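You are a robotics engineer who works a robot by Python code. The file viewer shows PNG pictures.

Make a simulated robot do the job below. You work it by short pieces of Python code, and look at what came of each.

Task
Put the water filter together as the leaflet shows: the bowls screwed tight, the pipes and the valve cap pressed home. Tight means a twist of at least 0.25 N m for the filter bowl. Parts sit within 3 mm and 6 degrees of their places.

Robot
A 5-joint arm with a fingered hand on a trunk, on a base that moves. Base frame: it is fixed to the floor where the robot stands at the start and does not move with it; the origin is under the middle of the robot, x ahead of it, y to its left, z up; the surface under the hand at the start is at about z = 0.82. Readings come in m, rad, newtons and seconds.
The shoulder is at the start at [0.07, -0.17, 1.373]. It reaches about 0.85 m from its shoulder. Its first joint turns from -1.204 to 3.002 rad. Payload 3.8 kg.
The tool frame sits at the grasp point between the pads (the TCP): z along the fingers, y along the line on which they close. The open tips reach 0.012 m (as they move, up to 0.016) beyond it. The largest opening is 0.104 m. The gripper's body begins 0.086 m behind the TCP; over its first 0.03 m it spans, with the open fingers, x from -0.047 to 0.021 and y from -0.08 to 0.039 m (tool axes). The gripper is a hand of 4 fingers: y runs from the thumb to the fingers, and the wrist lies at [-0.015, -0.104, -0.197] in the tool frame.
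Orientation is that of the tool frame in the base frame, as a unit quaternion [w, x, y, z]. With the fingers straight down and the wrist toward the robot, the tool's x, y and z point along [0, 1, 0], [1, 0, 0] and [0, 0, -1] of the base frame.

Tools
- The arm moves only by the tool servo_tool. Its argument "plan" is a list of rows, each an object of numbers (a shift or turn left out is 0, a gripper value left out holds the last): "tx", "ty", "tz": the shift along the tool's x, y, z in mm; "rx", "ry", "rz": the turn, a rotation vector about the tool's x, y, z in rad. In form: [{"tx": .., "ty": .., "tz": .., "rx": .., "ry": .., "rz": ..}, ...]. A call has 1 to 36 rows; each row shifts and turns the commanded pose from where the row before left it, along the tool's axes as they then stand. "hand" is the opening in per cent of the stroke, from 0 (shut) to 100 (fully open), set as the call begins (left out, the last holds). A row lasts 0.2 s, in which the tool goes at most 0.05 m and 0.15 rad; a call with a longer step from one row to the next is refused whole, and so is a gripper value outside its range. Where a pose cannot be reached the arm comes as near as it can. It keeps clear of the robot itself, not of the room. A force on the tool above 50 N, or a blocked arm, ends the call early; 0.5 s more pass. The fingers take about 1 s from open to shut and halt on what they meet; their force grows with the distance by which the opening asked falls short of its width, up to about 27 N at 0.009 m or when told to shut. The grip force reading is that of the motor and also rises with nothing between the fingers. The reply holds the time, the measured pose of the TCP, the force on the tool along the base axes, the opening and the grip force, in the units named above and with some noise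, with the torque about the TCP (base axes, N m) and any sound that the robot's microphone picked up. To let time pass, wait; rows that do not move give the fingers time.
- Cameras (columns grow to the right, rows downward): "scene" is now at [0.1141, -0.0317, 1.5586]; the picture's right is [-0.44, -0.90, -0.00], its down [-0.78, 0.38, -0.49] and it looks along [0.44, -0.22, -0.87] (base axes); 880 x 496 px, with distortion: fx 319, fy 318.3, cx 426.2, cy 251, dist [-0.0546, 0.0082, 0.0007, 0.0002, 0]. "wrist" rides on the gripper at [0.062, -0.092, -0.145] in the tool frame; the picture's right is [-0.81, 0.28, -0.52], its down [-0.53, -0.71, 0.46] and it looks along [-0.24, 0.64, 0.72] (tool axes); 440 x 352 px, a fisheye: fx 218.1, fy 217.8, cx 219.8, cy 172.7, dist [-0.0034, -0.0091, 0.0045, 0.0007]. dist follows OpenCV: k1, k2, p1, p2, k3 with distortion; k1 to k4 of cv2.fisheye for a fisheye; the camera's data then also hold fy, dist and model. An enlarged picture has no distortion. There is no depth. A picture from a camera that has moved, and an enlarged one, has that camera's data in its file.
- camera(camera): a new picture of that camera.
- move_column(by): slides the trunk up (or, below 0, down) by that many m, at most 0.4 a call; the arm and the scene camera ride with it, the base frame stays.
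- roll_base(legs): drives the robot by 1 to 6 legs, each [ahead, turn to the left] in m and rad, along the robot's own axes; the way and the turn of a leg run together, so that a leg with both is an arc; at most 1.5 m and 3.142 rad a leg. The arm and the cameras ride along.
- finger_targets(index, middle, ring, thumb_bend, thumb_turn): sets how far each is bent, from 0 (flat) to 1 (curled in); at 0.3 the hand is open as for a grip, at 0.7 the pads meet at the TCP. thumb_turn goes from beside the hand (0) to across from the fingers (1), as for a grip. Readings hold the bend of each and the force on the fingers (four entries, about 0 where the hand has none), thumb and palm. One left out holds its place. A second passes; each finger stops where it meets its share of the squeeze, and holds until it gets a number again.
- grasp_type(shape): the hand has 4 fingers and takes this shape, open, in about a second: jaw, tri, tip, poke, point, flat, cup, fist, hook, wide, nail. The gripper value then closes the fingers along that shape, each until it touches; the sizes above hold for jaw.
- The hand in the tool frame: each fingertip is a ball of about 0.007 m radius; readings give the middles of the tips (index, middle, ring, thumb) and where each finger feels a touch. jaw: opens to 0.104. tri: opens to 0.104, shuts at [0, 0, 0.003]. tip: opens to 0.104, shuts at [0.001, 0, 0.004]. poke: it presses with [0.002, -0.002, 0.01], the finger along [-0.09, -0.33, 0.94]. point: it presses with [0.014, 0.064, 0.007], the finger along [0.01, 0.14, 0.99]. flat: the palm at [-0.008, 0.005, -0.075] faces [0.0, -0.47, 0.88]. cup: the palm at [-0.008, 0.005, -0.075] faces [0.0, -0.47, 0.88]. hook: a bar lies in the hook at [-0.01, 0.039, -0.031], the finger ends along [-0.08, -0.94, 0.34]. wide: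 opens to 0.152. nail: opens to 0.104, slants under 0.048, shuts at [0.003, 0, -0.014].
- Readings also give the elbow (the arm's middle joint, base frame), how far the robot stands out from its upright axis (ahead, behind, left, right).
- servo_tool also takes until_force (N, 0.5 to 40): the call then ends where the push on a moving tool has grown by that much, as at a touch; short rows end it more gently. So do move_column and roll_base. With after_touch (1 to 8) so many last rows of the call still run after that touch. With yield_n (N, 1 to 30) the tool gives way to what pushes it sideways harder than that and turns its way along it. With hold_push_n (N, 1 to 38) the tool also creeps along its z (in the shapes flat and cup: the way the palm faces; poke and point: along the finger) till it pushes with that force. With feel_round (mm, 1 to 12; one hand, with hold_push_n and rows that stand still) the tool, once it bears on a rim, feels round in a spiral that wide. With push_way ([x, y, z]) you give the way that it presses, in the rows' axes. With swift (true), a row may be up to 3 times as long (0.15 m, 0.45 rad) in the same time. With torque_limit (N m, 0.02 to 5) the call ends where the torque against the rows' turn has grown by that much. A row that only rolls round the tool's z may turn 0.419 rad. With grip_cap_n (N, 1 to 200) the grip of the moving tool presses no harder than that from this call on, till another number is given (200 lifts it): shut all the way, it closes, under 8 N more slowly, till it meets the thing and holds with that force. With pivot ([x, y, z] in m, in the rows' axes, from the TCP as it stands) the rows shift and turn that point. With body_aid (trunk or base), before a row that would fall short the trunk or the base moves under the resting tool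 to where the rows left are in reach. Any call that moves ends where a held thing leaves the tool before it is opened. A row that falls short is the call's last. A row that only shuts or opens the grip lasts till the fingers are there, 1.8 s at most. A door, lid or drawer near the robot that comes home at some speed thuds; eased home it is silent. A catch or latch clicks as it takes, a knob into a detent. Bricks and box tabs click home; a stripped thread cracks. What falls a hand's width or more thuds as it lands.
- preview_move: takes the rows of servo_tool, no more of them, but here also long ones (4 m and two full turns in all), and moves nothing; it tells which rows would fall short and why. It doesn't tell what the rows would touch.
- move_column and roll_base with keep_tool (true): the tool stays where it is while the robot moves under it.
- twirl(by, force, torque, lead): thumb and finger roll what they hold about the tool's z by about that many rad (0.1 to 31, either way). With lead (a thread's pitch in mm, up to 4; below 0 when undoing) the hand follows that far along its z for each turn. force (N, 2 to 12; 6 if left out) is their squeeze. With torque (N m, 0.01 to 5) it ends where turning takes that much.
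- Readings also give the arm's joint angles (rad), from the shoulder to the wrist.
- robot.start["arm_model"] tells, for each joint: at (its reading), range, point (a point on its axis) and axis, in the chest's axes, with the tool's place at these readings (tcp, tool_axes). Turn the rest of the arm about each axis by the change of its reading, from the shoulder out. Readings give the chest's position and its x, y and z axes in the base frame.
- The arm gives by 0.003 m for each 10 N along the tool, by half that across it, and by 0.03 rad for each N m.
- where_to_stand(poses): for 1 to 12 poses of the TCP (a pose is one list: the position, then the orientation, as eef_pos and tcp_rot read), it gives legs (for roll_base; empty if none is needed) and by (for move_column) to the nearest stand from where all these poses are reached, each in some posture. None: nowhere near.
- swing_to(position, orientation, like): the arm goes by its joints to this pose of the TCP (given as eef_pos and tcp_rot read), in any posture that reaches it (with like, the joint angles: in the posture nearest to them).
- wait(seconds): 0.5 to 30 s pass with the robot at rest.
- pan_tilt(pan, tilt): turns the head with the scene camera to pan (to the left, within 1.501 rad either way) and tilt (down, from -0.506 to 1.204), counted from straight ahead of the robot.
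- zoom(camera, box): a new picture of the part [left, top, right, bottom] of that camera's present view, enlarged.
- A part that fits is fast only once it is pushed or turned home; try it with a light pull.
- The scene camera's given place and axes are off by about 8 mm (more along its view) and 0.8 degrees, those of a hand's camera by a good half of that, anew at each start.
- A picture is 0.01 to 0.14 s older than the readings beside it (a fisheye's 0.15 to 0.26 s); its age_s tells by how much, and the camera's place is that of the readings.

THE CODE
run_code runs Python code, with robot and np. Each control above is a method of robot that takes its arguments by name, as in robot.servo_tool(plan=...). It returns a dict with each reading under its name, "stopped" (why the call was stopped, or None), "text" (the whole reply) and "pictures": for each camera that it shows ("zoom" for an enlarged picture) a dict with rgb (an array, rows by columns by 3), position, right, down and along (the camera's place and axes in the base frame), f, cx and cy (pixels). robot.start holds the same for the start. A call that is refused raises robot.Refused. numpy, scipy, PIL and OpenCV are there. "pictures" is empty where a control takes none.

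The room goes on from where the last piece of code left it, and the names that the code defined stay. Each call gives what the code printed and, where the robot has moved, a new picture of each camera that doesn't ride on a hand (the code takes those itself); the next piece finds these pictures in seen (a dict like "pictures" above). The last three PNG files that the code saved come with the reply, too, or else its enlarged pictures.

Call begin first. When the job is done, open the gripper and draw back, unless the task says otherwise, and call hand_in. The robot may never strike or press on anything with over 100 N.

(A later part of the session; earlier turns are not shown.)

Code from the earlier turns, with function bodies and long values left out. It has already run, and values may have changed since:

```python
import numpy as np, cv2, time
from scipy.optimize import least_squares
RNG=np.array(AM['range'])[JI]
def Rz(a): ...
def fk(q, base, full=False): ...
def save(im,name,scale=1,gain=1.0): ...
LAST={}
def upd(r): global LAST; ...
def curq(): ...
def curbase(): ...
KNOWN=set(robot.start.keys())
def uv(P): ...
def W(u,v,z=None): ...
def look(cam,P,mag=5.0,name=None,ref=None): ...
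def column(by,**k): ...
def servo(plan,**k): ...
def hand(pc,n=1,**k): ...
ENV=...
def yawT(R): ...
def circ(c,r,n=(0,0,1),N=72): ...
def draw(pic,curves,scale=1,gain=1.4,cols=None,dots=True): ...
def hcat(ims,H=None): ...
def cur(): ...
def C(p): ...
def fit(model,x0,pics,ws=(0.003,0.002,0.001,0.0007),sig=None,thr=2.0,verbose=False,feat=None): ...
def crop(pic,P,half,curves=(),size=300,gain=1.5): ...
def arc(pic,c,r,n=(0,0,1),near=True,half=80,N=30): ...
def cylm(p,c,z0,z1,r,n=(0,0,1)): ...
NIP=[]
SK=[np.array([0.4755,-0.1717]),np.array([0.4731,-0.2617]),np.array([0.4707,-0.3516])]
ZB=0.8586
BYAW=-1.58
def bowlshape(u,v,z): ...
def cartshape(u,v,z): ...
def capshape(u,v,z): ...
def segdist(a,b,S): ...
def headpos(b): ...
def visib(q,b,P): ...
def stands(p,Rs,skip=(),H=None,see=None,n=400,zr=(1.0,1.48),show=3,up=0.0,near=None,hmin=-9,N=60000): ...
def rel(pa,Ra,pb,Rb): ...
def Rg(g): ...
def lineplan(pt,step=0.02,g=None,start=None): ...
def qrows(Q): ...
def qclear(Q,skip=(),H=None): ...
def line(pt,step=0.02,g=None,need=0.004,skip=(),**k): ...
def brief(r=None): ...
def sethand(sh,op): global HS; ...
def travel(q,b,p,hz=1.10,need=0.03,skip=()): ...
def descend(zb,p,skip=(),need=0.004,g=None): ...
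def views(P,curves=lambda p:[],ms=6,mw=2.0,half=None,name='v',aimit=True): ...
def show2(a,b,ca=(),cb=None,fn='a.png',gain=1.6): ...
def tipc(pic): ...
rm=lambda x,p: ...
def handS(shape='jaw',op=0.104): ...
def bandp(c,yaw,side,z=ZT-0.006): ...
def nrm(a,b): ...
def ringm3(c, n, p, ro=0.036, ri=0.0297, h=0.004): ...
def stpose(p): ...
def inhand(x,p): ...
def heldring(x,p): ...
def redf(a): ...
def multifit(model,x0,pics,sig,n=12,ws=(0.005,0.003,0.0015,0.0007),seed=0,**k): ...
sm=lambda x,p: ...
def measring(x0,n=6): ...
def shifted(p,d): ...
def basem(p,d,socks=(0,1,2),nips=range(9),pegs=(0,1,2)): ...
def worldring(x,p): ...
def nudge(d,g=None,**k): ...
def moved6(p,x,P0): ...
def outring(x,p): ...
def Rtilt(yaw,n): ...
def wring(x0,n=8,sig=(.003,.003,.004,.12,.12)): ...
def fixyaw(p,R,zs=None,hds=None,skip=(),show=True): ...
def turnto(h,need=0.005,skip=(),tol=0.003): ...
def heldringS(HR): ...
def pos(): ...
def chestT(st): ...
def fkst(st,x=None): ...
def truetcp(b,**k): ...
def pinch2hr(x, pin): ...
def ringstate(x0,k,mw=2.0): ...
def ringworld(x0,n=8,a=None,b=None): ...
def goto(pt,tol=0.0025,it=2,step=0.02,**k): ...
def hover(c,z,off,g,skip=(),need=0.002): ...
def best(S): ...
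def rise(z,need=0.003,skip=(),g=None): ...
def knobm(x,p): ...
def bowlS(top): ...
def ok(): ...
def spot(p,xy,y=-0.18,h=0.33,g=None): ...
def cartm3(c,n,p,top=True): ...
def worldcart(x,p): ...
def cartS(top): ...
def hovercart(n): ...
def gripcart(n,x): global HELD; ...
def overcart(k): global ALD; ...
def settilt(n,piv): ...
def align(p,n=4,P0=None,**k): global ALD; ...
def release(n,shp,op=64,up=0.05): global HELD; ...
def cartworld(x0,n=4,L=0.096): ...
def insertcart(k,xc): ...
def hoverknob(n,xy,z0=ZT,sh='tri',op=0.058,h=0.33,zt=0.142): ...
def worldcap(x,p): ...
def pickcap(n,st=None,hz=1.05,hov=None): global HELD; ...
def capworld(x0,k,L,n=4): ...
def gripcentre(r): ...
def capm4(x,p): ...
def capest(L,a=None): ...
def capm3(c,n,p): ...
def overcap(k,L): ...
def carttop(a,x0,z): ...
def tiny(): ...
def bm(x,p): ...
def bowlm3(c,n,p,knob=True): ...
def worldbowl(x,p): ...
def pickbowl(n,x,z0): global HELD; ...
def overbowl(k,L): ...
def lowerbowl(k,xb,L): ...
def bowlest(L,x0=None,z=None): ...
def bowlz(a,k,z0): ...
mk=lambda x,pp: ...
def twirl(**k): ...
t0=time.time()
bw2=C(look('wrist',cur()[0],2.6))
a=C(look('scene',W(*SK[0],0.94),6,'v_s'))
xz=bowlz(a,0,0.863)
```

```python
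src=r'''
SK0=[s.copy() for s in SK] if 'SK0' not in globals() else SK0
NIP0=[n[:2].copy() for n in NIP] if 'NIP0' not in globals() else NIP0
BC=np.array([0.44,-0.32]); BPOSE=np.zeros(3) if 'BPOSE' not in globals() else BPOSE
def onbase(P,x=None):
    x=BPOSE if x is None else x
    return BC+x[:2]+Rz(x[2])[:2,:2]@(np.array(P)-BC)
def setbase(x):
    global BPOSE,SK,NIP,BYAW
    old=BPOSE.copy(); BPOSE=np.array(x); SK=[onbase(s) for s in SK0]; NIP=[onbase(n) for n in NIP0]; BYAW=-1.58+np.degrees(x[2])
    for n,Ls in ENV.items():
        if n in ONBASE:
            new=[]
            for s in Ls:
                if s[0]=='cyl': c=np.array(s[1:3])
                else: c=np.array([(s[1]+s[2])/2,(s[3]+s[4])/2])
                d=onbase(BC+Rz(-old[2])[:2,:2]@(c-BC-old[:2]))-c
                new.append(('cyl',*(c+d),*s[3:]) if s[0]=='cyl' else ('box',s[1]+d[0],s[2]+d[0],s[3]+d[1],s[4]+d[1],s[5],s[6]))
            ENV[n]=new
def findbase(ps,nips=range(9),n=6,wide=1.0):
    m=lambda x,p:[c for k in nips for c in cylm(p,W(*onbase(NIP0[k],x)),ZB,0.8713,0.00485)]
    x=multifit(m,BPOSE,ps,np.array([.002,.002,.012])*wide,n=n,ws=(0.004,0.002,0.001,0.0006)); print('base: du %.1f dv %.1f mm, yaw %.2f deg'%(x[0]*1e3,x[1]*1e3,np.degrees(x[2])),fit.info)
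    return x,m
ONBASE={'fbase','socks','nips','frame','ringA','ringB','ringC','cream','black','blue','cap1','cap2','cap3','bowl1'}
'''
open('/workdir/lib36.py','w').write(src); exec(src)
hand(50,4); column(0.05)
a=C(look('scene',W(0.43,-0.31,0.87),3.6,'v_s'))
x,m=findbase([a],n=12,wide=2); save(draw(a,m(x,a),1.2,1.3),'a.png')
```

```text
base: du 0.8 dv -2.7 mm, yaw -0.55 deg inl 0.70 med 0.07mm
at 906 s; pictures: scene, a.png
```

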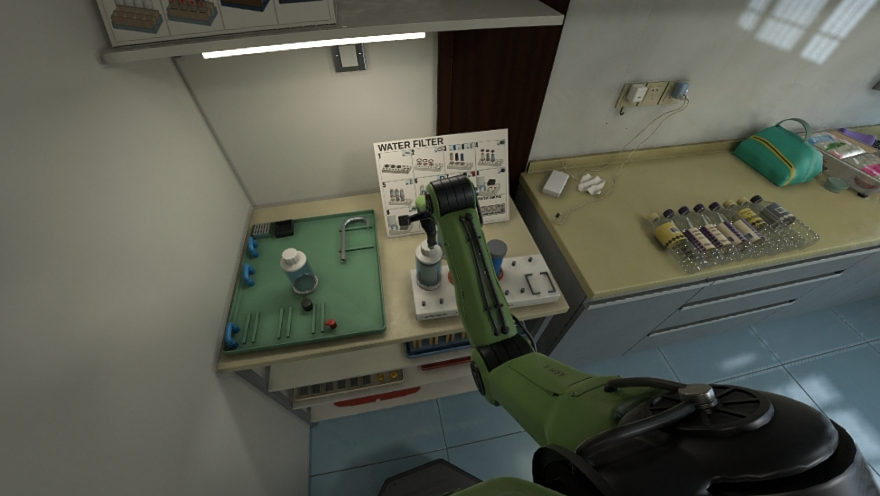

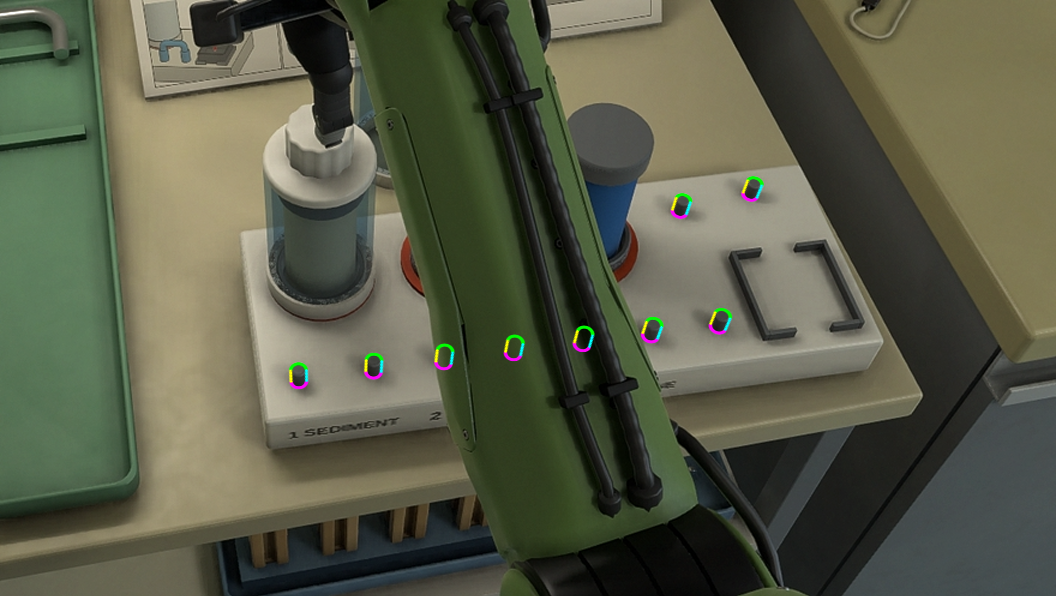

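```python
setbase(x)
src=r'''
PIV=np.array([0,0,0.0035])
def iky(pp,ydir,b,q0):
    def f(q):
        P,R=fk(q,b); return np.r_[(P+R@PIV-pp)*100,(R[:,1]-ydir)*30]
    s=least_squares(f,q0,bounds=(RNG[:,0]+0.015,RNG[:,1]-0.015)); return s.x,np.linalg.norm(s.fun)/100
def yawstep(deg,d=(0,0,0),n=None,**k):
    b=curbase(); q=curq(); P,R=fk(q,b); pp=P+R@PIV; n=n or int(np.ceil(abs(deg)/2.0)) or 1; Q=[q]
    for i in range(1,n+1):
        q,e=iky(pp+np.array(d)*i/n,Rz(np.radians(deg)*i/n)@R[:,1],b,q); assert e<3e-4,e; Q.append(q)
    return servo(qrows(Q)+[{}]*0,**k)
def meanFT(n=3):
    T=[];F=[]
    for i in range(n):
        upd(robot.wait(seconds=0.5)); T.append(LAST['torque']); F.append(LAST['mean force'])
    return np.mean(F,0),np.mean(T,0)
def knobpos(k,zf):
    bw=C(look('wrist',W(*SK[k],zf+0.14),2.4)); mk=lambda x,pp:[circ(W(x[0],x[1],zf+0.1485),0.019,N=48),arc(pp,W(x[0],x[1],zf+0.1152),0.0337,half=80)]
    x=multifit(mk,SK[k]+[-0.0005,0.0015],[bw],[.001,.001],n=3,ws=(0.002,0.001,0.0006)); print('knob',(x-SK[k])*1000,fit.info); return x
'''
open('/workdir/lib37.py','w').write(src); exec(src)
a=C(look('scene',W(*SK[0],0.94),6,'v_s')); xz=bowlz(a,0,0.863); ENV['bowl1']=bowlshape(*SK[0],xz[0])
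sethand('tip',0.05)
yawstep(14); brief()
x=knobpos(0,xz[0]); p,R=cur()
nudge(uv(W(*x,xz[0]+0.138)-(p+R@PIV))); brief()
bw2=C(look('wrist',cur()[0],2.6)); save(draw(bw2,tipc(bw2)),'a.png')
```

```text
bowl foot z, tilt [ 0.8628 -0.0009 -0.0001] inl 0.77 med 0.08mm
stop: None | uvz [ 0.4746 -0.1702  1.0541] zT [ 0.048 -0.152 -0.987] yaw 17.7 F [-0.3, 0.0, -0.5] T [-0.02, 0.0, 0.02] op 0.0489 g 0.1 ff [0.0, 0.1, 0.0, 0.1, 0.0] q [ 0.48  0.03  1.7  -1.52 -0.22] u -0.151 v -0.080 hd 8.2 z 1.403
knob [1.2501 0.1002] inl 0.63 med 0.25mm
stop: None | uvz [ 0.4787 -0.1748  1.0047] zT [ 0.049 -0.153 -0.987] yaw 17.3 F [-0.2, -0.4, -0.2] T [-0.01, -0.01, 0.03] op 0.0489 g 0.1 ff [0.0, 0.0, 0.0, 0.0, 0.1] q [ 0.43  0.03  1.6  -1.36 -0.22] u -0.151 v -0.081 hd 8.2 z 1.403
at 910 s; pictures: scene, a.png
```

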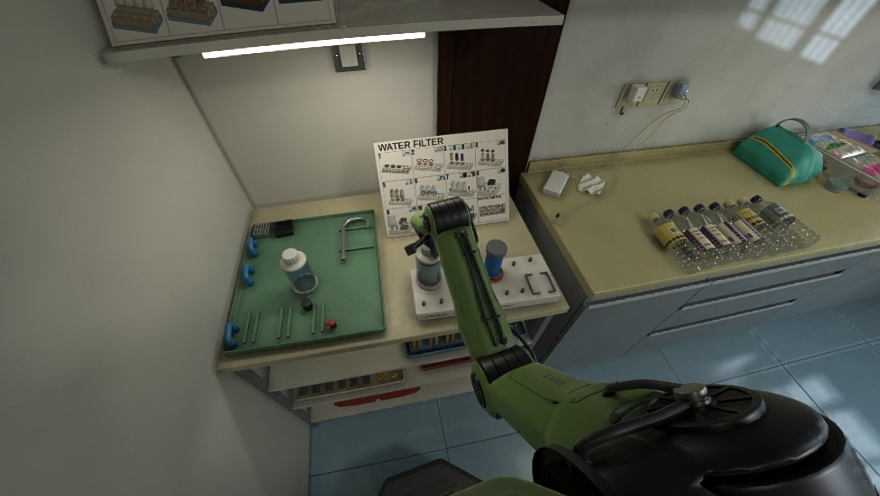

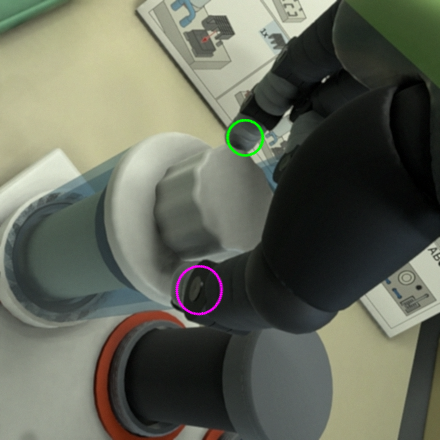

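```python
tiny()
F0,T0=meanFT(4); print(F0,T0)
servo([{}]*6,hand=0,grip_cap_n=24); brief(); print(LAST['fingertips'])
for i in range(8):
    yawstep(-3,until_force=8); s=LAST['stopped']; F,T=meanFT(2)
    print(i,s,'yaw %.1f'%yawT(cur()[1]),'F',uv(F-F0).round(1),'T',uv(T-T0).round(3),'g',LAST['gripper_force'],(np.array(LAST['fingertips'])[[0,3]]*1e3).round(1).tolist(),[None if t is None else np.round(np.array(t)*1e3).tolist() for t in LAST.get('touch',[])])
    if s or (T-T0)[2]>0.33 or np.hypot(*(F-F0)[:2])>4: break
```

```text
[-0.0475 -0.1775 -0.0625] [-0.0125 -0.0175  0.0225]
stop: None | uvz [ 0.4783 -0.174   1.0041] zT [ 0.049 -0.153 -0.987] yaw 17.3 F [-0.64, 0.45, -0.15] T [0.0, 0.01, 0.06] op 0.0306 g 24.1 ff [22.6, 0.0, 0.1, 0.0, 24.1] q [ 0.43  0.03  1.6  -1.36 -0.22] u -0.152 v -0.081 hd 8.2 z 1.403
    touch [[0.0002, 0.0178, 0.0037], None, None, [0.0005, -0.021, 0.003]]
[[-0.0006, 0.022, 0.0024], [-0.0084, -0.0033, -0.0581], [-0.0253, -0.0049, -0.0656], [-0.0002, -0.0248, 0.0025]]
0 None yaw 14.3 F [-2.5  1.5  0.3] T [0.01  0.031 0.032] g 23.7 [[0.7, 21.7, 2.5], [-1.8, -25.7, 3.0]] [[0.0, 17.0, 3.0], None, None, [-1.0, -21.0, 3.0]]
1 None yaw 11.5 F [-1.   1.6  0.3] T [0.008 0.02  0.178] g 23.6 [[1.1, 20.8, 3.0], [-1.5, -25.8, 3.3]] [[0.0, 18.0, 4.0], None, None, [-1.0, -21.0, 4.0]]
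2 None yaw 8.7 F [-0.7 -2.2  0.5] T [-0.041 -0.033  0.137] g 24.0 [[2.3, 22.7, 4.2], [-0.1, -26.1, 2.9]] [[2.0, 18.0, 4.0], None, None, [0.0, -20.0, 4.0]]
3 None yaw 5.8 F [-1.4 -4.6  0.8] T [-0.004  0.007  0.462] g 24.4 [[2.3, 22.7, 4.2], [-2.3, -26.2, 3.1]] [[2.0, 18.0, 4.0], None, None, [-1.0, -22.0, 4.0]]
at 922 s; pictures: scene, a.png
```

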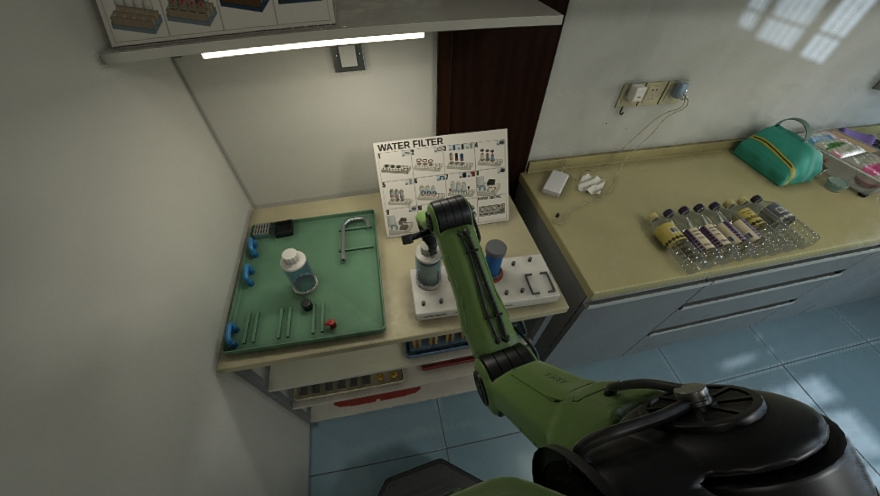

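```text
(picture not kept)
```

```python
import inspect
for i in range(3):
    print(meanFT(2))
brief()
import glob
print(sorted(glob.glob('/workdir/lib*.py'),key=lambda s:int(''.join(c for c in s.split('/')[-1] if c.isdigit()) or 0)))
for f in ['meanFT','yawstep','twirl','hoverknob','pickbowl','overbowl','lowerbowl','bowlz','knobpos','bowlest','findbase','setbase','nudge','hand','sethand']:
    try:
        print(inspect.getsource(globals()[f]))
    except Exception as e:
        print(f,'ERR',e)
tiny()
```

```text
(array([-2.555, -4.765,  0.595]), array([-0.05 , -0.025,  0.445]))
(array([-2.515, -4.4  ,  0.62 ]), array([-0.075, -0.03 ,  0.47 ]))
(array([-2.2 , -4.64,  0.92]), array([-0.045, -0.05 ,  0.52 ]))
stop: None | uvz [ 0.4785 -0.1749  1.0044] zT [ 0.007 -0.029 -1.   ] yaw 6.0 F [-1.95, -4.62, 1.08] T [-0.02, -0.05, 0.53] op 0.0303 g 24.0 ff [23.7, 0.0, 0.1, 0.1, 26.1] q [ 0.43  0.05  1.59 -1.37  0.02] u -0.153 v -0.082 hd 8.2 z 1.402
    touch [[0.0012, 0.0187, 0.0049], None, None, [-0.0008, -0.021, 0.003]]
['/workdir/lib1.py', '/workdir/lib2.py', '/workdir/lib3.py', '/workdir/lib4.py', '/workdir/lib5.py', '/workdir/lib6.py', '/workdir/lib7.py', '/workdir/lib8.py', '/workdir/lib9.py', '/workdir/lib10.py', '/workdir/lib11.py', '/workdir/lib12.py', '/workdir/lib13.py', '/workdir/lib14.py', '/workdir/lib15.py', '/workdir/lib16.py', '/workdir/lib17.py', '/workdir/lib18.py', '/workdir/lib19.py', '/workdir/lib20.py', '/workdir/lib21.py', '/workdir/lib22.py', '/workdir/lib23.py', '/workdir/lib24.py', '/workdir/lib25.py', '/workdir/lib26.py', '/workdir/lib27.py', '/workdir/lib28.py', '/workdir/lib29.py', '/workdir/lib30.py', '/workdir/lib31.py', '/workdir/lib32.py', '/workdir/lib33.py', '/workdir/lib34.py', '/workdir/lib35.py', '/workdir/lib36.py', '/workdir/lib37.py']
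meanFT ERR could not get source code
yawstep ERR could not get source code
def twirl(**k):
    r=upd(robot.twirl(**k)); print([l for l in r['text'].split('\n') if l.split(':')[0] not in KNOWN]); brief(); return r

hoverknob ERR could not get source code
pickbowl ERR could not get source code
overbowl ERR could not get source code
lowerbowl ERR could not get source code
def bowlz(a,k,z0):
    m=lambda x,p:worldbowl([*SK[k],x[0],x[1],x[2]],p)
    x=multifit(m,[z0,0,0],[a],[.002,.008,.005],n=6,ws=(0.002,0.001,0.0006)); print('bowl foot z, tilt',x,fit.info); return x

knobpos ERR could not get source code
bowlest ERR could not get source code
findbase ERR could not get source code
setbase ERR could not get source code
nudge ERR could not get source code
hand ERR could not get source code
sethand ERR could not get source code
at 926 s; pictures: scene, a.png
```

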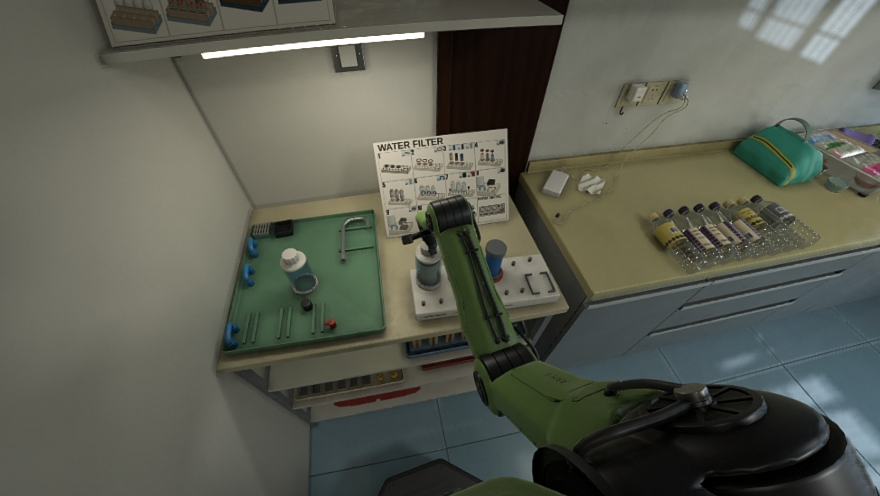

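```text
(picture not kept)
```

```python
import re
src={}
for i in range(1,38):
    t=open(f'/workdir/lib{i}.py').read()
    for m in re.finditer(r'^def (\w+)\(.*?(?=^\S|\Z)',t,flags=re.S|re.M):
        pass
    import ast
    tree=ast.parse(t)
    for n in tree.body:
        if isinstance(n,ast.FunctionDef):
            src[n.name]=(i,ast.get_source_segment(t,n))
print(len(src),sum(len(v[1]) for v in src.values()))
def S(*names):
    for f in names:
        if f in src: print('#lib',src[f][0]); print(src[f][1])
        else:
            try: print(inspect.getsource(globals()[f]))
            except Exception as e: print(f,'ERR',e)
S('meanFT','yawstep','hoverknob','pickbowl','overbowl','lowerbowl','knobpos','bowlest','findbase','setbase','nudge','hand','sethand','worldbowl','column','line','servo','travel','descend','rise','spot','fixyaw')
tiny()
```

```text
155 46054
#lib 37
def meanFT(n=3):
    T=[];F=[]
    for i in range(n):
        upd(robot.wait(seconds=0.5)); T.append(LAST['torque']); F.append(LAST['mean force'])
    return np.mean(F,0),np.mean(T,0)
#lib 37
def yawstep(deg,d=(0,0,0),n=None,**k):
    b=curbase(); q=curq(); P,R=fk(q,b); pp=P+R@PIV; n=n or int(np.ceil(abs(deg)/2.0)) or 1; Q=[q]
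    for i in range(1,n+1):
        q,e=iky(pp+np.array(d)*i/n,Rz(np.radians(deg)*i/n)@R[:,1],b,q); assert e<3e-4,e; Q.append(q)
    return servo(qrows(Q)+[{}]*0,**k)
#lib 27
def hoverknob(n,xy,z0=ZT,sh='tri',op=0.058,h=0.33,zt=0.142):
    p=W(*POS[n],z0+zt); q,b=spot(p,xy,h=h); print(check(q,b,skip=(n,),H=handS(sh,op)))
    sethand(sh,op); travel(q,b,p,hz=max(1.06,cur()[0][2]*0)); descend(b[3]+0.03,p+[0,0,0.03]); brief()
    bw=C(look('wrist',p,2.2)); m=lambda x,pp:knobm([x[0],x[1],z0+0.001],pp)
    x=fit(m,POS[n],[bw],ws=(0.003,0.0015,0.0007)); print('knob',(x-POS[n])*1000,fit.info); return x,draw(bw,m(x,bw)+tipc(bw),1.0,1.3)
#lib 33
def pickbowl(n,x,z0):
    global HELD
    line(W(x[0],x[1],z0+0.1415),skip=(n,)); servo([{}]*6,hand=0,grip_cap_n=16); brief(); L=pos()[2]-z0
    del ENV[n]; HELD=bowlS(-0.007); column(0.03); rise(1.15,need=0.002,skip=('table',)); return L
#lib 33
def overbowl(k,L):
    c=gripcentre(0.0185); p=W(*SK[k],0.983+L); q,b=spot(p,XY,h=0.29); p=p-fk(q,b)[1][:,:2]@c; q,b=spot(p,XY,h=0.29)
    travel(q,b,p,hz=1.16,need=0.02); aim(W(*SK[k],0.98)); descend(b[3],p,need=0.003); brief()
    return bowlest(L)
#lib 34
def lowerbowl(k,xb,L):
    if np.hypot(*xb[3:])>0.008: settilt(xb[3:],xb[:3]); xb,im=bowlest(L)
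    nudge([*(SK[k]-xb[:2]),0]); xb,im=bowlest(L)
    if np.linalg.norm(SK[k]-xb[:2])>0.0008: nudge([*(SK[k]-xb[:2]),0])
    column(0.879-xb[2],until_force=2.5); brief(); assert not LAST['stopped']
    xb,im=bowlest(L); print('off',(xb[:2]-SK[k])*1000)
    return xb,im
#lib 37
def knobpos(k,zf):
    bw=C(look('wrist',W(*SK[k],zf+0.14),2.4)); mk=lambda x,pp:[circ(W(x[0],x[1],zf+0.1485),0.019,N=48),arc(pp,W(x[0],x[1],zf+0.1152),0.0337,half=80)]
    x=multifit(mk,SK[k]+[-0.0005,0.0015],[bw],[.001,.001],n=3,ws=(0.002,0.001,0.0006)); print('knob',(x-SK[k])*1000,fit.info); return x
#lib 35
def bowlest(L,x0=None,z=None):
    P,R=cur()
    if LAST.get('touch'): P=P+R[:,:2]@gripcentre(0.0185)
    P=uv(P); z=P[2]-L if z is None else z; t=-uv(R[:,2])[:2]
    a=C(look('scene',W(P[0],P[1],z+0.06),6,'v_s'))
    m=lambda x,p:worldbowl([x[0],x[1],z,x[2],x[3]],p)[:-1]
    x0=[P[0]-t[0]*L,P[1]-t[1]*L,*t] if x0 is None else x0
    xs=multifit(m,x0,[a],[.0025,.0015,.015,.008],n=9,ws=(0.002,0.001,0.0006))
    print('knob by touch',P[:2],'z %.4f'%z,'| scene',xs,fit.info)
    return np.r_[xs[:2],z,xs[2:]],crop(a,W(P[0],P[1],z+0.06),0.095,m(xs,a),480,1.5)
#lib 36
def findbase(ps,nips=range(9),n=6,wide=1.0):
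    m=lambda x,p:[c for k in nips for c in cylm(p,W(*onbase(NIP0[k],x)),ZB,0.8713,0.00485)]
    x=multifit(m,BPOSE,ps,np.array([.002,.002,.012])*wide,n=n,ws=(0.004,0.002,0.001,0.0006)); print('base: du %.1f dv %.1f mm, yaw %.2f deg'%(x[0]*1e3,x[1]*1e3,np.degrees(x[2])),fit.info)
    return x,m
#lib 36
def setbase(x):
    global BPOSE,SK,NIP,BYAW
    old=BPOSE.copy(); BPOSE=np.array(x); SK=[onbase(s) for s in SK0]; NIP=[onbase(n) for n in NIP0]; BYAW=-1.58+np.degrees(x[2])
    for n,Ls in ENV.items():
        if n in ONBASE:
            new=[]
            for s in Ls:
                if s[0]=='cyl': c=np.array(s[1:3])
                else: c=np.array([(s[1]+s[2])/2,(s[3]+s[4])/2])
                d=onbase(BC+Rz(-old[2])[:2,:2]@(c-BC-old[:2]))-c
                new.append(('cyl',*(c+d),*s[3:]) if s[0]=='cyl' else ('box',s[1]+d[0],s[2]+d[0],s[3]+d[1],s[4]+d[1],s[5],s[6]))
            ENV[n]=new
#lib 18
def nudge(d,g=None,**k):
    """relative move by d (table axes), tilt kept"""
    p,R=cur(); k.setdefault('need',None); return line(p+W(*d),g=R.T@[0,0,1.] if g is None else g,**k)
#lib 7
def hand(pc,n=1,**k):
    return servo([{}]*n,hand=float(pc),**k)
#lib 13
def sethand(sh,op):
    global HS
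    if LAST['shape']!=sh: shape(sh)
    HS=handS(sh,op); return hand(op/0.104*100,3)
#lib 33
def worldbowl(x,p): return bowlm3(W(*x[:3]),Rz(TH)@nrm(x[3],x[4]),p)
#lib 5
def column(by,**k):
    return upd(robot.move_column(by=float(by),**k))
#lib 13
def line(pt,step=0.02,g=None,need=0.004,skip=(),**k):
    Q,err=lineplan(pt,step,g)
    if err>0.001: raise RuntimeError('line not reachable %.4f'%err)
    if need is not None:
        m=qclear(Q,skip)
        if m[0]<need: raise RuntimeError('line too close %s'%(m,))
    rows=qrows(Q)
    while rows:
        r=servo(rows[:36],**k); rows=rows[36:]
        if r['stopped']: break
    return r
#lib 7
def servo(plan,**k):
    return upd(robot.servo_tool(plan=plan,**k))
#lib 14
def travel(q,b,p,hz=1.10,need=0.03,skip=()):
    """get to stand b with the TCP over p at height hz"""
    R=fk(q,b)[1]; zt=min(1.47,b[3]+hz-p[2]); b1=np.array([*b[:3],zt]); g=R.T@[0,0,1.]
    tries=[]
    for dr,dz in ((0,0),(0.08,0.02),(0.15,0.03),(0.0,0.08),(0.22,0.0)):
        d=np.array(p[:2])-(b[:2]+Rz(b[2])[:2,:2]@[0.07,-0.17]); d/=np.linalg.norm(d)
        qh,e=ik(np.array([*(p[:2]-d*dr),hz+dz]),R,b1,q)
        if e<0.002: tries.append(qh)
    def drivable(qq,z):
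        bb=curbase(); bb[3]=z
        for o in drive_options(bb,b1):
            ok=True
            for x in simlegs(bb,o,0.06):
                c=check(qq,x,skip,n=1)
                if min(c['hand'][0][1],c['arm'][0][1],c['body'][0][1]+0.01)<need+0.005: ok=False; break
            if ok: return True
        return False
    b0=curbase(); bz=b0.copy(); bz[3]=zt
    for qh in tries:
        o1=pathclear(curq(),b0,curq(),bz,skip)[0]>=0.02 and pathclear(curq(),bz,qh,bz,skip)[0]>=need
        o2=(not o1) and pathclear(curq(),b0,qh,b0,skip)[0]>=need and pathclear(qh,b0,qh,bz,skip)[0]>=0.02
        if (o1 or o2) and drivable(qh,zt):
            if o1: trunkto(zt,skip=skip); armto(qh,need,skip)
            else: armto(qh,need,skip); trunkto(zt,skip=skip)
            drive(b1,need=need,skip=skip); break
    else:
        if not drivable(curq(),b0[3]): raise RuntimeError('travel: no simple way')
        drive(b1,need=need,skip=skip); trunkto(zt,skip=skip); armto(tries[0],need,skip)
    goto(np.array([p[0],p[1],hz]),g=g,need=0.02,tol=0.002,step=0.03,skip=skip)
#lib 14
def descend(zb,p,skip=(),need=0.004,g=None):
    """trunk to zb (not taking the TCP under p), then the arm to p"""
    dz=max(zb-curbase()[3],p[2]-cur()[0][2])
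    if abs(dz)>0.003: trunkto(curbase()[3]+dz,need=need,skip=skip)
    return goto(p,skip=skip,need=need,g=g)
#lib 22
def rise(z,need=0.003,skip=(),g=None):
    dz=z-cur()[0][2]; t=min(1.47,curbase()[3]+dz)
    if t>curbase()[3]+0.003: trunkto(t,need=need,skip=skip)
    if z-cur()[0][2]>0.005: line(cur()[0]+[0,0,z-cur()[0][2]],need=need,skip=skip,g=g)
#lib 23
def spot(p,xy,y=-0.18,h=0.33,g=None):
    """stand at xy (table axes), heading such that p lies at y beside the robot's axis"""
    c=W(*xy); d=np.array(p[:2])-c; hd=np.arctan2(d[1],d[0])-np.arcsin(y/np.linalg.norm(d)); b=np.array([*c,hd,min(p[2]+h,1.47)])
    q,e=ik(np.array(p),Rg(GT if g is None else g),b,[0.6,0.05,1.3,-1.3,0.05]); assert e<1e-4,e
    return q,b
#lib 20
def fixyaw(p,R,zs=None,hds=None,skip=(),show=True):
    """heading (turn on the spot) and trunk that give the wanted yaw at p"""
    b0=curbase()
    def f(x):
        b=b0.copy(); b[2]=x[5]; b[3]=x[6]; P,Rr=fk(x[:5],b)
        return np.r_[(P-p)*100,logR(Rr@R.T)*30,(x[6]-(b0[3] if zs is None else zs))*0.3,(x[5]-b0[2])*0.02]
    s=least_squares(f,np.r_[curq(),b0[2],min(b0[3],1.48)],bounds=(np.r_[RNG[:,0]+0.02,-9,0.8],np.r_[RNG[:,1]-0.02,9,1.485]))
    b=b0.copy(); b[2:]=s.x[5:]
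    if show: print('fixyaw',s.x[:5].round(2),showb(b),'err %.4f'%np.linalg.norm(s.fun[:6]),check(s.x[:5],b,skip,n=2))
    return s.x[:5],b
at 926 s; pictures: a.png
```

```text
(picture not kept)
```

```python
done={'meanFT','yawstep','hoverknob','pickbowl','overbowl','lowerbowl','knobpos','bowlest','findbase','setbase','nudge','hand','sethand','worldbowl','column','line','servo','travel','descend','rise','spot','fixyaw'}
names=[n for n in src if n not in done]
out=''.join(src[n][1]+'\n' for n in names)
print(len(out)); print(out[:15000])
tiny()
```

```text
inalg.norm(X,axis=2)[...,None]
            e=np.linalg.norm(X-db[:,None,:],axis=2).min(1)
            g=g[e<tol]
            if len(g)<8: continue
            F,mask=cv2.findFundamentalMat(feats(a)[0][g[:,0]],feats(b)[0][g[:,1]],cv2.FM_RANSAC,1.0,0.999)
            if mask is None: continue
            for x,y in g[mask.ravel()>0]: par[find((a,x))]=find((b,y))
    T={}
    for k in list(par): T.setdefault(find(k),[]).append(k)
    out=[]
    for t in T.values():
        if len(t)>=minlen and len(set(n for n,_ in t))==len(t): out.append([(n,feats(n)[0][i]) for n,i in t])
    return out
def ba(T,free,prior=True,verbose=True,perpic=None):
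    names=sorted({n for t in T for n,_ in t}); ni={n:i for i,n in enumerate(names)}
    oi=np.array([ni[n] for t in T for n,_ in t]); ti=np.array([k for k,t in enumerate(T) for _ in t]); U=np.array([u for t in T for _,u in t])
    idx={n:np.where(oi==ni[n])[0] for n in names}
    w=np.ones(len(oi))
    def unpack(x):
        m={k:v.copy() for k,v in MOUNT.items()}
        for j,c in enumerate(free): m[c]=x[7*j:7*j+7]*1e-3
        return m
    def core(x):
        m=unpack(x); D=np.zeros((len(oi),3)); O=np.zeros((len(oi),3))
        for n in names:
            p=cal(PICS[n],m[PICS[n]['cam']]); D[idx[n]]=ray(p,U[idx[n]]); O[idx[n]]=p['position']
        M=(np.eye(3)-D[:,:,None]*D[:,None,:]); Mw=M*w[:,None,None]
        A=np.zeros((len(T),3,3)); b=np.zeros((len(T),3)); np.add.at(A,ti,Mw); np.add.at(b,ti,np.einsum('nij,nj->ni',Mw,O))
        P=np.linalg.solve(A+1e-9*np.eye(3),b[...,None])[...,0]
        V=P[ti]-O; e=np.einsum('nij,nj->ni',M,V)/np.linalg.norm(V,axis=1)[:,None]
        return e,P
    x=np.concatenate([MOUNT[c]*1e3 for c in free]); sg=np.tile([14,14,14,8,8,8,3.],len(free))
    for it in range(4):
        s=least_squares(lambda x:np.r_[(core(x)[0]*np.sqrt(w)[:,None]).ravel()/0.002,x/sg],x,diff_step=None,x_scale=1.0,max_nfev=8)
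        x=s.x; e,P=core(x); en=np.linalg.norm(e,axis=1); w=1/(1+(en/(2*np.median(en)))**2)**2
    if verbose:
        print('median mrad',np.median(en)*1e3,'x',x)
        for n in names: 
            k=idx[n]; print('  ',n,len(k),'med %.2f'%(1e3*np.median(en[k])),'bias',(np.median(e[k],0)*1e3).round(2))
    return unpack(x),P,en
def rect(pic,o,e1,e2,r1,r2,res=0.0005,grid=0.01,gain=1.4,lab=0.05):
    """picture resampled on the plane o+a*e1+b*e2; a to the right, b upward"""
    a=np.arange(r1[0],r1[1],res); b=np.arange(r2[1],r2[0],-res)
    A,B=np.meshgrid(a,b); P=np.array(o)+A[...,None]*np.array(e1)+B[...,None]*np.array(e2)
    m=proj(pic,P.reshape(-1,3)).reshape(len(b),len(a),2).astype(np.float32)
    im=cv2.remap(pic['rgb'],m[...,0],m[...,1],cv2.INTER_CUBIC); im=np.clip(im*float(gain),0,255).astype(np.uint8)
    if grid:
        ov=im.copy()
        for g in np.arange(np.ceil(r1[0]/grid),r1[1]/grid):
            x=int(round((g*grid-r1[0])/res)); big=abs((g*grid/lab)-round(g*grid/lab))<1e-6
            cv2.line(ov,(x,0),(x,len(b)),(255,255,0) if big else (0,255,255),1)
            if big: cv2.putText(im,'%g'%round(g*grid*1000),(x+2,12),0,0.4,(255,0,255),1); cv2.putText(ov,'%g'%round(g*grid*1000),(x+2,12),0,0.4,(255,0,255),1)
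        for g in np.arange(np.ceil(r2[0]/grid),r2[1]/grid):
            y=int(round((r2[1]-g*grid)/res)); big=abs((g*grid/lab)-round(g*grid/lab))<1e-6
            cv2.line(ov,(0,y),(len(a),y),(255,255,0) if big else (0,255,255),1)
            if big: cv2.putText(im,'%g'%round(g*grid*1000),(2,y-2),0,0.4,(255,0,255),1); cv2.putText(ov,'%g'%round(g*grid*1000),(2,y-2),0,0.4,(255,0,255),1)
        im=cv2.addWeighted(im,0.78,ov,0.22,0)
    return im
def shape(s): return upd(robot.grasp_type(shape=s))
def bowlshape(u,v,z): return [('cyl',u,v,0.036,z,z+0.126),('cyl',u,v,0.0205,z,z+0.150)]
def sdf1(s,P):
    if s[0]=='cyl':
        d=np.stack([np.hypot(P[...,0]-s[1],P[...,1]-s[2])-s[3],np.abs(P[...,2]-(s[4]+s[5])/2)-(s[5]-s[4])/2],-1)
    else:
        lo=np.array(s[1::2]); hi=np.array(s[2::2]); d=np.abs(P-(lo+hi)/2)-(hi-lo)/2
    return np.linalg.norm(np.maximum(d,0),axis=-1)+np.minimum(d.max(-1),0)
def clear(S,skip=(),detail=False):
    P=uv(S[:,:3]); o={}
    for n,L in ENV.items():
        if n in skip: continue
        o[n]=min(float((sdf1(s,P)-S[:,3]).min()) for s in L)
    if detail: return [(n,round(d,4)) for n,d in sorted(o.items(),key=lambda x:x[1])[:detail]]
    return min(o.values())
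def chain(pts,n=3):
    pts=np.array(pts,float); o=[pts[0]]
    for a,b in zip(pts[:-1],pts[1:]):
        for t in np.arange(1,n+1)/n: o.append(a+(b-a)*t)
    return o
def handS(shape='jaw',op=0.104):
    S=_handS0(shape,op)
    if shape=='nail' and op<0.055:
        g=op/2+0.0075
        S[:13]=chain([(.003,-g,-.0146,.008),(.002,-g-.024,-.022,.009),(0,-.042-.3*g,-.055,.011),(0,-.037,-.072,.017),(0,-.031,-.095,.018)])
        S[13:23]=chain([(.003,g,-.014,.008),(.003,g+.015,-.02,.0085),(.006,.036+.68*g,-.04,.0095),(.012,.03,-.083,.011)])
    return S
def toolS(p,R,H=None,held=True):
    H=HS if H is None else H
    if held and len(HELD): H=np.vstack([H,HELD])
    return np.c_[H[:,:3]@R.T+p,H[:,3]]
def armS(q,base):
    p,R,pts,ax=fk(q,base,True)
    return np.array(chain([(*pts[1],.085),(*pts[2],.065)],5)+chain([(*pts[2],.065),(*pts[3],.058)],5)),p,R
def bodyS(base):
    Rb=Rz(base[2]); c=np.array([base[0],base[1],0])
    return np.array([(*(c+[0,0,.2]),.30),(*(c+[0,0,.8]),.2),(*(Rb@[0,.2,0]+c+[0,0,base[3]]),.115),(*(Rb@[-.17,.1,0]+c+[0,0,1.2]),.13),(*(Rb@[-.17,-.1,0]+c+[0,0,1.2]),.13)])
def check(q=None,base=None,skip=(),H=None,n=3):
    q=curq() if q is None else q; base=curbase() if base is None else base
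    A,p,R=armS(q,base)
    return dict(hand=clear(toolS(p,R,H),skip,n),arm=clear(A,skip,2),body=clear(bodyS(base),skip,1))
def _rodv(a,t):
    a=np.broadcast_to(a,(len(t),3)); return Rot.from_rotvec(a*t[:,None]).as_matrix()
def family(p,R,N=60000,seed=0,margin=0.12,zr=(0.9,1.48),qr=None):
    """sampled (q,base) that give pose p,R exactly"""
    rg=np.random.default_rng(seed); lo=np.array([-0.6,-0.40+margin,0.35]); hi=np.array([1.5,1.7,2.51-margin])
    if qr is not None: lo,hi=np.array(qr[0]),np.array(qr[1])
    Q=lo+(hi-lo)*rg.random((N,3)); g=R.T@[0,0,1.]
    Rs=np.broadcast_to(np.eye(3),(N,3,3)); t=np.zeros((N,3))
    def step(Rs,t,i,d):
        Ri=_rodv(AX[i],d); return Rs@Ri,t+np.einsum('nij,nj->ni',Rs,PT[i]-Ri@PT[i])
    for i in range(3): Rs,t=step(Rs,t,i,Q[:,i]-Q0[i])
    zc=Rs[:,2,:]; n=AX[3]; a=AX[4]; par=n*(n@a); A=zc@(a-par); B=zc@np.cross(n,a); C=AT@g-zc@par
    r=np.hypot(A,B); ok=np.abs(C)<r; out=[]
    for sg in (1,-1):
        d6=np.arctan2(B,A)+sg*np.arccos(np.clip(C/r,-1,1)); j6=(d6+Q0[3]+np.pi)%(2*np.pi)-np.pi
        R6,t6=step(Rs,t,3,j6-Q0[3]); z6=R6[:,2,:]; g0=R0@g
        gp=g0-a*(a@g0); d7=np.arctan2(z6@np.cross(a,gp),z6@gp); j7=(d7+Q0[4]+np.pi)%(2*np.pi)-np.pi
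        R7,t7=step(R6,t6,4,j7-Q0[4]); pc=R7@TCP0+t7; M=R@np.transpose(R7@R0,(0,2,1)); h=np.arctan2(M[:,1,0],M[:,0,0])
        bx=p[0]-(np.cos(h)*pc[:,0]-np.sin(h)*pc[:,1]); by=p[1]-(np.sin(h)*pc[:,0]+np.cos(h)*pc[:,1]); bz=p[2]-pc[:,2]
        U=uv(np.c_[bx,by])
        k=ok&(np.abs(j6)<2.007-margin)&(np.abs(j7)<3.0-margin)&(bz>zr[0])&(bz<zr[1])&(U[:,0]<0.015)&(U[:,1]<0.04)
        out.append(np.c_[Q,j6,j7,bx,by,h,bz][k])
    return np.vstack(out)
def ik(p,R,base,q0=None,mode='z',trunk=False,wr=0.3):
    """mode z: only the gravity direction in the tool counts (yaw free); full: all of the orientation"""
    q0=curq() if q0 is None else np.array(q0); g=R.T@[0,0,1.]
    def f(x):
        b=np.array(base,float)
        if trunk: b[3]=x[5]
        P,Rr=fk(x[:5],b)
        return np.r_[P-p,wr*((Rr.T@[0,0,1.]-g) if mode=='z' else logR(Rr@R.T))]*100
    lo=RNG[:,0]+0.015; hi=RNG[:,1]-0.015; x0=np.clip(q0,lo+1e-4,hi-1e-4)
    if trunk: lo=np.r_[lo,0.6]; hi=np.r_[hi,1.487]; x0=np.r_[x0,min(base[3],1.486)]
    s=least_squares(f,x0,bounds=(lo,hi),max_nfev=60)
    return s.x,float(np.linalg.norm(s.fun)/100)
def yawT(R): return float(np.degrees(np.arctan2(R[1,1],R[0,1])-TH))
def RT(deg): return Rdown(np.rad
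at 926 s; pictures: a.png
```

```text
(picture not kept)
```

```python
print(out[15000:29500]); tiny()
```

```text
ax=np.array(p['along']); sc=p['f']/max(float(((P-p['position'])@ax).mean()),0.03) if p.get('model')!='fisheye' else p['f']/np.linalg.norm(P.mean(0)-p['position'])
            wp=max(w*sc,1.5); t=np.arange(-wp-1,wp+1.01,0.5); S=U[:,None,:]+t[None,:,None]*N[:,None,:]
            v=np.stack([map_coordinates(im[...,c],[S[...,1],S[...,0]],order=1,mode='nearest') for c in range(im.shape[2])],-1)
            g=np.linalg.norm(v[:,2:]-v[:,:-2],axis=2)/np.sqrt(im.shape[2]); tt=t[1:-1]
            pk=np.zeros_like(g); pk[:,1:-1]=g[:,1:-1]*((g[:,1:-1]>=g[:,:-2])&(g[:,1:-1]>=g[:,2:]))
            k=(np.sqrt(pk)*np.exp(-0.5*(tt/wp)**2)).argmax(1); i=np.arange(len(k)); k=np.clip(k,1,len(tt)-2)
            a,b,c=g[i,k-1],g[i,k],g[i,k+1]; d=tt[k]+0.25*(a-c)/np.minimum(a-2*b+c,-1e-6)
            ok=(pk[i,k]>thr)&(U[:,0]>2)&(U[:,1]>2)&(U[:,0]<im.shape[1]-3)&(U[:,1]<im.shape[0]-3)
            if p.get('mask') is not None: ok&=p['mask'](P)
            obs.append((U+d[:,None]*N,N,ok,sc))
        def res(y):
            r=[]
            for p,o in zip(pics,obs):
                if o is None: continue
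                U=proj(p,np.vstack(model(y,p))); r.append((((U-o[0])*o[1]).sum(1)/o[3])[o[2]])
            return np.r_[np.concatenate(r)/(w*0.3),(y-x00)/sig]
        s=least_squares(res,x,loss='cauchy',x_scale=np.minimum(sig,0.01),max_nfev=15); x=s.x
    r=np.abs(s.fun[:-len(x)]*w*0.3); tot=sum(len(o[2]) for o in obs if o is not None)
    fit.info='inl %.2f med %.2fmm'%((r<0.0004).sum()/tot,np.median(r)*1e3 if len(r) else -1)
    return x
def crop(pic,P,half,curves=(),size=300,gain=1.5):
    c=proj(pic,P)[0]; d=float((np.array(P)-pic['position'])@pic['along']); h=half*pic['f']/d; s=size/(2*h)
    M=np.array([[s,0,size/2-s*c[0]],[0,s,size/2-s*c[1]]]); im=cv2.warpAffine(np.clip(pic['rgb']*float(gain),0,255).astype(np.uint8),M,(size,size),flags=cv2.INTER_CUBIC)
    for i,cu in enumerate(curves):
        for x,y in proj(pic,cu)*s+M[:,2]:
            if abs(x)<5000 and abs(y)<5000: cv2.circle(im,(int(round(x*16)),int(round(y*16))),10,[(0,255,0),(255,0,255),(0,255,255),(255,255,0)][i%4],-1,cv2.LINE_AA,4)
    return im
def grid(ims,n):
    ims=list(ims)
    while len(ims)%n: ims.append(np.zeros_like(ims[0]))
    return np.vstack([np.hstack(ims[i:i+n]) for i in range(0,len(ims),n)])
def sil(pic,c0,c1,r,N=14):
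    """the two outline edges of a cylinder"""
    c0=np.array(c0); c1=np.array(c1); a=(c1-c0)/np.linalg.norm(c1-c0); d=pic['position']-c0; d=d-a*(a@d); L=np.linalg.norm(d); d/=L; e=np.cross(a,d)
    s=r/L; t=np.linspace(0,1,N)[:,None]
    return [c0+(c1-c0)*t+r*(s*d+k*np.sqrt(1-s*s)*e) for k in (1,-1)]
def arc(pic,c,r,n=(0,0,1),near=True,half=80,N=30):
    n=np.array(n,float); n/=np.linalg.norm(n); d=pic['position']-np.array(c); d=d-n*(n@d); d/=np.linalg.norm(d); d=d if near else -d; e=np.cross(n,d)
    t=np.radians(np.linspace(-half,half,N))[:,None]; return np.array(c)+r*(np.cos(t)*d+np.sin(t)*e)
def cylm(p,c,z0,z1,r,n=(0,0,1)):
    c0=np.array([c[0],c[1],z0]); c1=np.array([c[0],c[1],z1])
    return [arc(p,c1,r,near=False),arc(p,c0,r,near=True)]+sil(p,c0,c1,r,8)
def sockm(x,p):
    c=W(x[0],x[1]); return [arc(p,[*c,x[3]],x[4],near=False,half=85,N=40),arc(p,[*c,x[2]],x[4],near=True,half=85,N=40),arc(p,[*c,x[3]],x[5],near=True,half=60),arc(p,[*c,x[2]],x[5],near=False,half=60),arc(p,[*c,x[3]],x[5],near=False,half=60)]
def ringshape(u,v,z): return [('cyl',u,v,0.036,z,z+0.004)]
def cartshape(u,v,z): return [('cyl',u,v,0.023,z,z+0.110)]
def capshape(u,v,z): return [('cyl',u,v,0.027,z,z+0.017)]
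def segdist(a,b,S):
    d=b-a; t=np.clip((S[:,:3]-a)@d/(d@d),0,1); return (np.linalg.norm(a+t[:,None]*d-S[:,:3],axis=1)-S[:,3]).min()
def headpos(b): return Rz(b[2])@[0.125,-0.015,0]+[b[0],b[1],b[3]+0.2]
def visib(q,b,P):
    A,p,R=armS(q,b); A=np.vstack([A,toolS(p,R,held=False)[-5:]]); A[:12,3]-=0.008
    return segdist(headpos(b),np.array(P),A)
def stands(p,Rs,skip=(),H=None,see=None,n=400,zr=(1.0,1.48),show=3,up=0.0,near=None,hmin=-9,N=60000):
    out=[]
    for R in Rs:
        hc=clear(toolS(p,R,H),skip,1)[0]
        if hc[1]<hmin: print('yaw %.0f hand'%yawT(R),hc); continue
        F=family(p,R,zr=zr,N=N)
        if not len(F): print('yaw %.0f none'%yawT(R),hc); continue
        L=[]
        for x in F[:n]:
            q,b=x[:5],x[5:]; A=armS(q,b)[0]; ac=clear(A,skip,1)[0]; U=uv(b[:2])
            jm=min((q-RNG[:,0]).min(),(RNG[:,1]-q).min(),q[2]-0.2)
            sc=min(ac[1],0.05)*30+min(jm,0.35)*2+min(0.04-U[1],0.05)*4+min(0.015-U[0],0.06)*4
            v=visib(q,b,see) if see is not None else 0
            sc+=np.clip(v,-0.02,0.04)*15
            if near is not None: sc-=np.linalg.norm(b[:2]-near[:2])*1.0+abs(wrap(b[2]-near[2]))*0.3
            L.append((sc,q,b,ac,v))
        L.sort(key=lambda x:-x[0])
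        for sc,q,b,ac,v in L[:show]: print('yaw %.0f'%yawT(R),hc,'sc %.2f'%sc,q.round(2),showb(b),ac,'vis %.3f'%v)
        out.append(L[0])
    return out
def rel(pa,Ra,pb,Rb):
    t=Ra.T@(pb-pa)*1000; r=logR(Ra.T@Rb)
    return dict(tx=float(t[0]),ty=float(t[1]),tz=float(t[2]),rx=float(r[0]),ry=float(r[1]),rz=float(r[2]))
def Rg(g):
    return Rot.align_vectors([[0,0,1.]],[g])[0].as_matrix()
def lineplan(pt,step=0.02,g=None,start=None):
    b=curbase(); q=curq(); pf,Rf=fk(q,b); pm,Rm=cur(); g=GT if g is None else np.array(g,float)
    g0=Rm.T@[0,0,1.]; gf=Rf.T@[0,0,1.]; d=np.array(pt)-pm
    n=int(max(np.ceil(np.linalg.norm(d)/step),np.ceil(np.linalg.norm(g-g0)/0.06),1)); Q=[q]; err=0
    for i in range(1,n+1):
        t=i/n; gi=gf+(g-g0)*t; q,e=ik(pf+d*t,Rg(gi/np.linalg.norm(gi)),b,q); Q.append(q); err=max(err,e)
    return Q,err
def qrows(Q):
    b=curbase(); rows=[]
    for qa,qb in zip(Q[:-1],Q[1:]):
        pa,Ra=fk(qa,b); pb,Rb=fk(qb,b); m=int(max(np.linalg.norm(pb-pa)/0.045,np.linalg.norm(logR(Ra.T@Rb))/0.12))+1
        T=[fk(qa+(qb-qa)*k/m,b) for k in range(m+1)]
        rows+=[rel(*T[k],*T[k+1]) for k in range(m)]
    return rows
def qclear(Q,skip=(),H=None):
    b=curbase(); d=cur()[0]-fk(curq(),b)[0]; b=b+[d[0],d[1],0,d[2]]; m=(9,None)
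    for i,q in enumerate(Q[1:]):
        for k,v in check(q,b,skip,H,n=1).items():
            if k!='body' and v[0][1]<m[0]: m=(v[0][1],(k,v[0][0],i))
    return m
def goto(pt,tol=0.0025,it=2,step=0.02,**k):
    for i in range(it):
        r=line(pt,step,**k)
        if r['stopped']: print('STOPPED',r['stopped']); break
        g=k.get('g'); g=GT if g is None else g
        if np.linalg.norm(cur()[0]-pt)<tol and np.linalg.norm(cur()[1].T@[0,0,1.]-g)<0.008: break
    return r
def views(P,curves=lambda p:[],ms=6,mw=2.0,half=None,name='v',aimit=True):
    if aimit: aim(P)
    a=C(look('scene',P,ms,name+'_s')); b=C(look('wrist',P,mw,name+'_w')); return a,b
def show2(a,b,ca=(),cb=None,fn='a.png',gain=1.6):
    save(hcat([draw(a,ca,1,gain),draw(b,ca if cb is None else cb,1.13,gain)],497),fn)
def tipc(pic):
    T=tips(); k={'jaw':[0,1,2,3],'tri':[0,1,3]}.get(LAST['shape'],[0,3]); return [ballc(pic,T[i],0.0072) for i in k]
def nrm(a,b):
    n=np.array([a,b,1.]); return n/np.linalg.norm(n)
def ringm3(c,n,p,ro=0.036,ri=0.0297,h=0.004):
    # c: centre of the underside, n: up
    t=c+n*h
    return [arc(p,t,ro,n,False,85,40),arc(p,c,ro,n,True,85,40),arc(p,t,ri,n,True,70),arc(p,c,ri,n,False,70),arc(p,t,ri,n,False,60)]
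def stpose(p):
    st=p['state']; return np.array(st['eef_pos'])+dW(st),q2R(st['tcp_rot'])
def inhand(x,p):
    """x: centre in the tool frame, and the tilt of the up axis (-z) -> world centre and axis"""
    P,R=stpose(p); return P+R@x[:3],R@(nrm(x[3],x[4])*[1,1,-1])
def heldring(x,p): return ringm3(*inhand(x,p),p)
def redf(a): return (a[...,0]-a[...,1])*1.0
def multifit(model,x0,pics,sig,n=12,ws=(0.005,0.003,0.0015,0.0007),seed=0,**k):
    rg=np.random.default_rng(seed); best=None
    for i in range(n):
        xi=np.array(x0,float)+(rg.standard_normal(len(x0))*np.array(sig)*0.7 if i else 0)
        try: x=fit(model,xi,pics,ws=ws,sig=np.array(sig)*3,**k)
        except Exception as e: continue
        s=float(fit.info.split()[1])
at 926 s; pictures: a.png
```

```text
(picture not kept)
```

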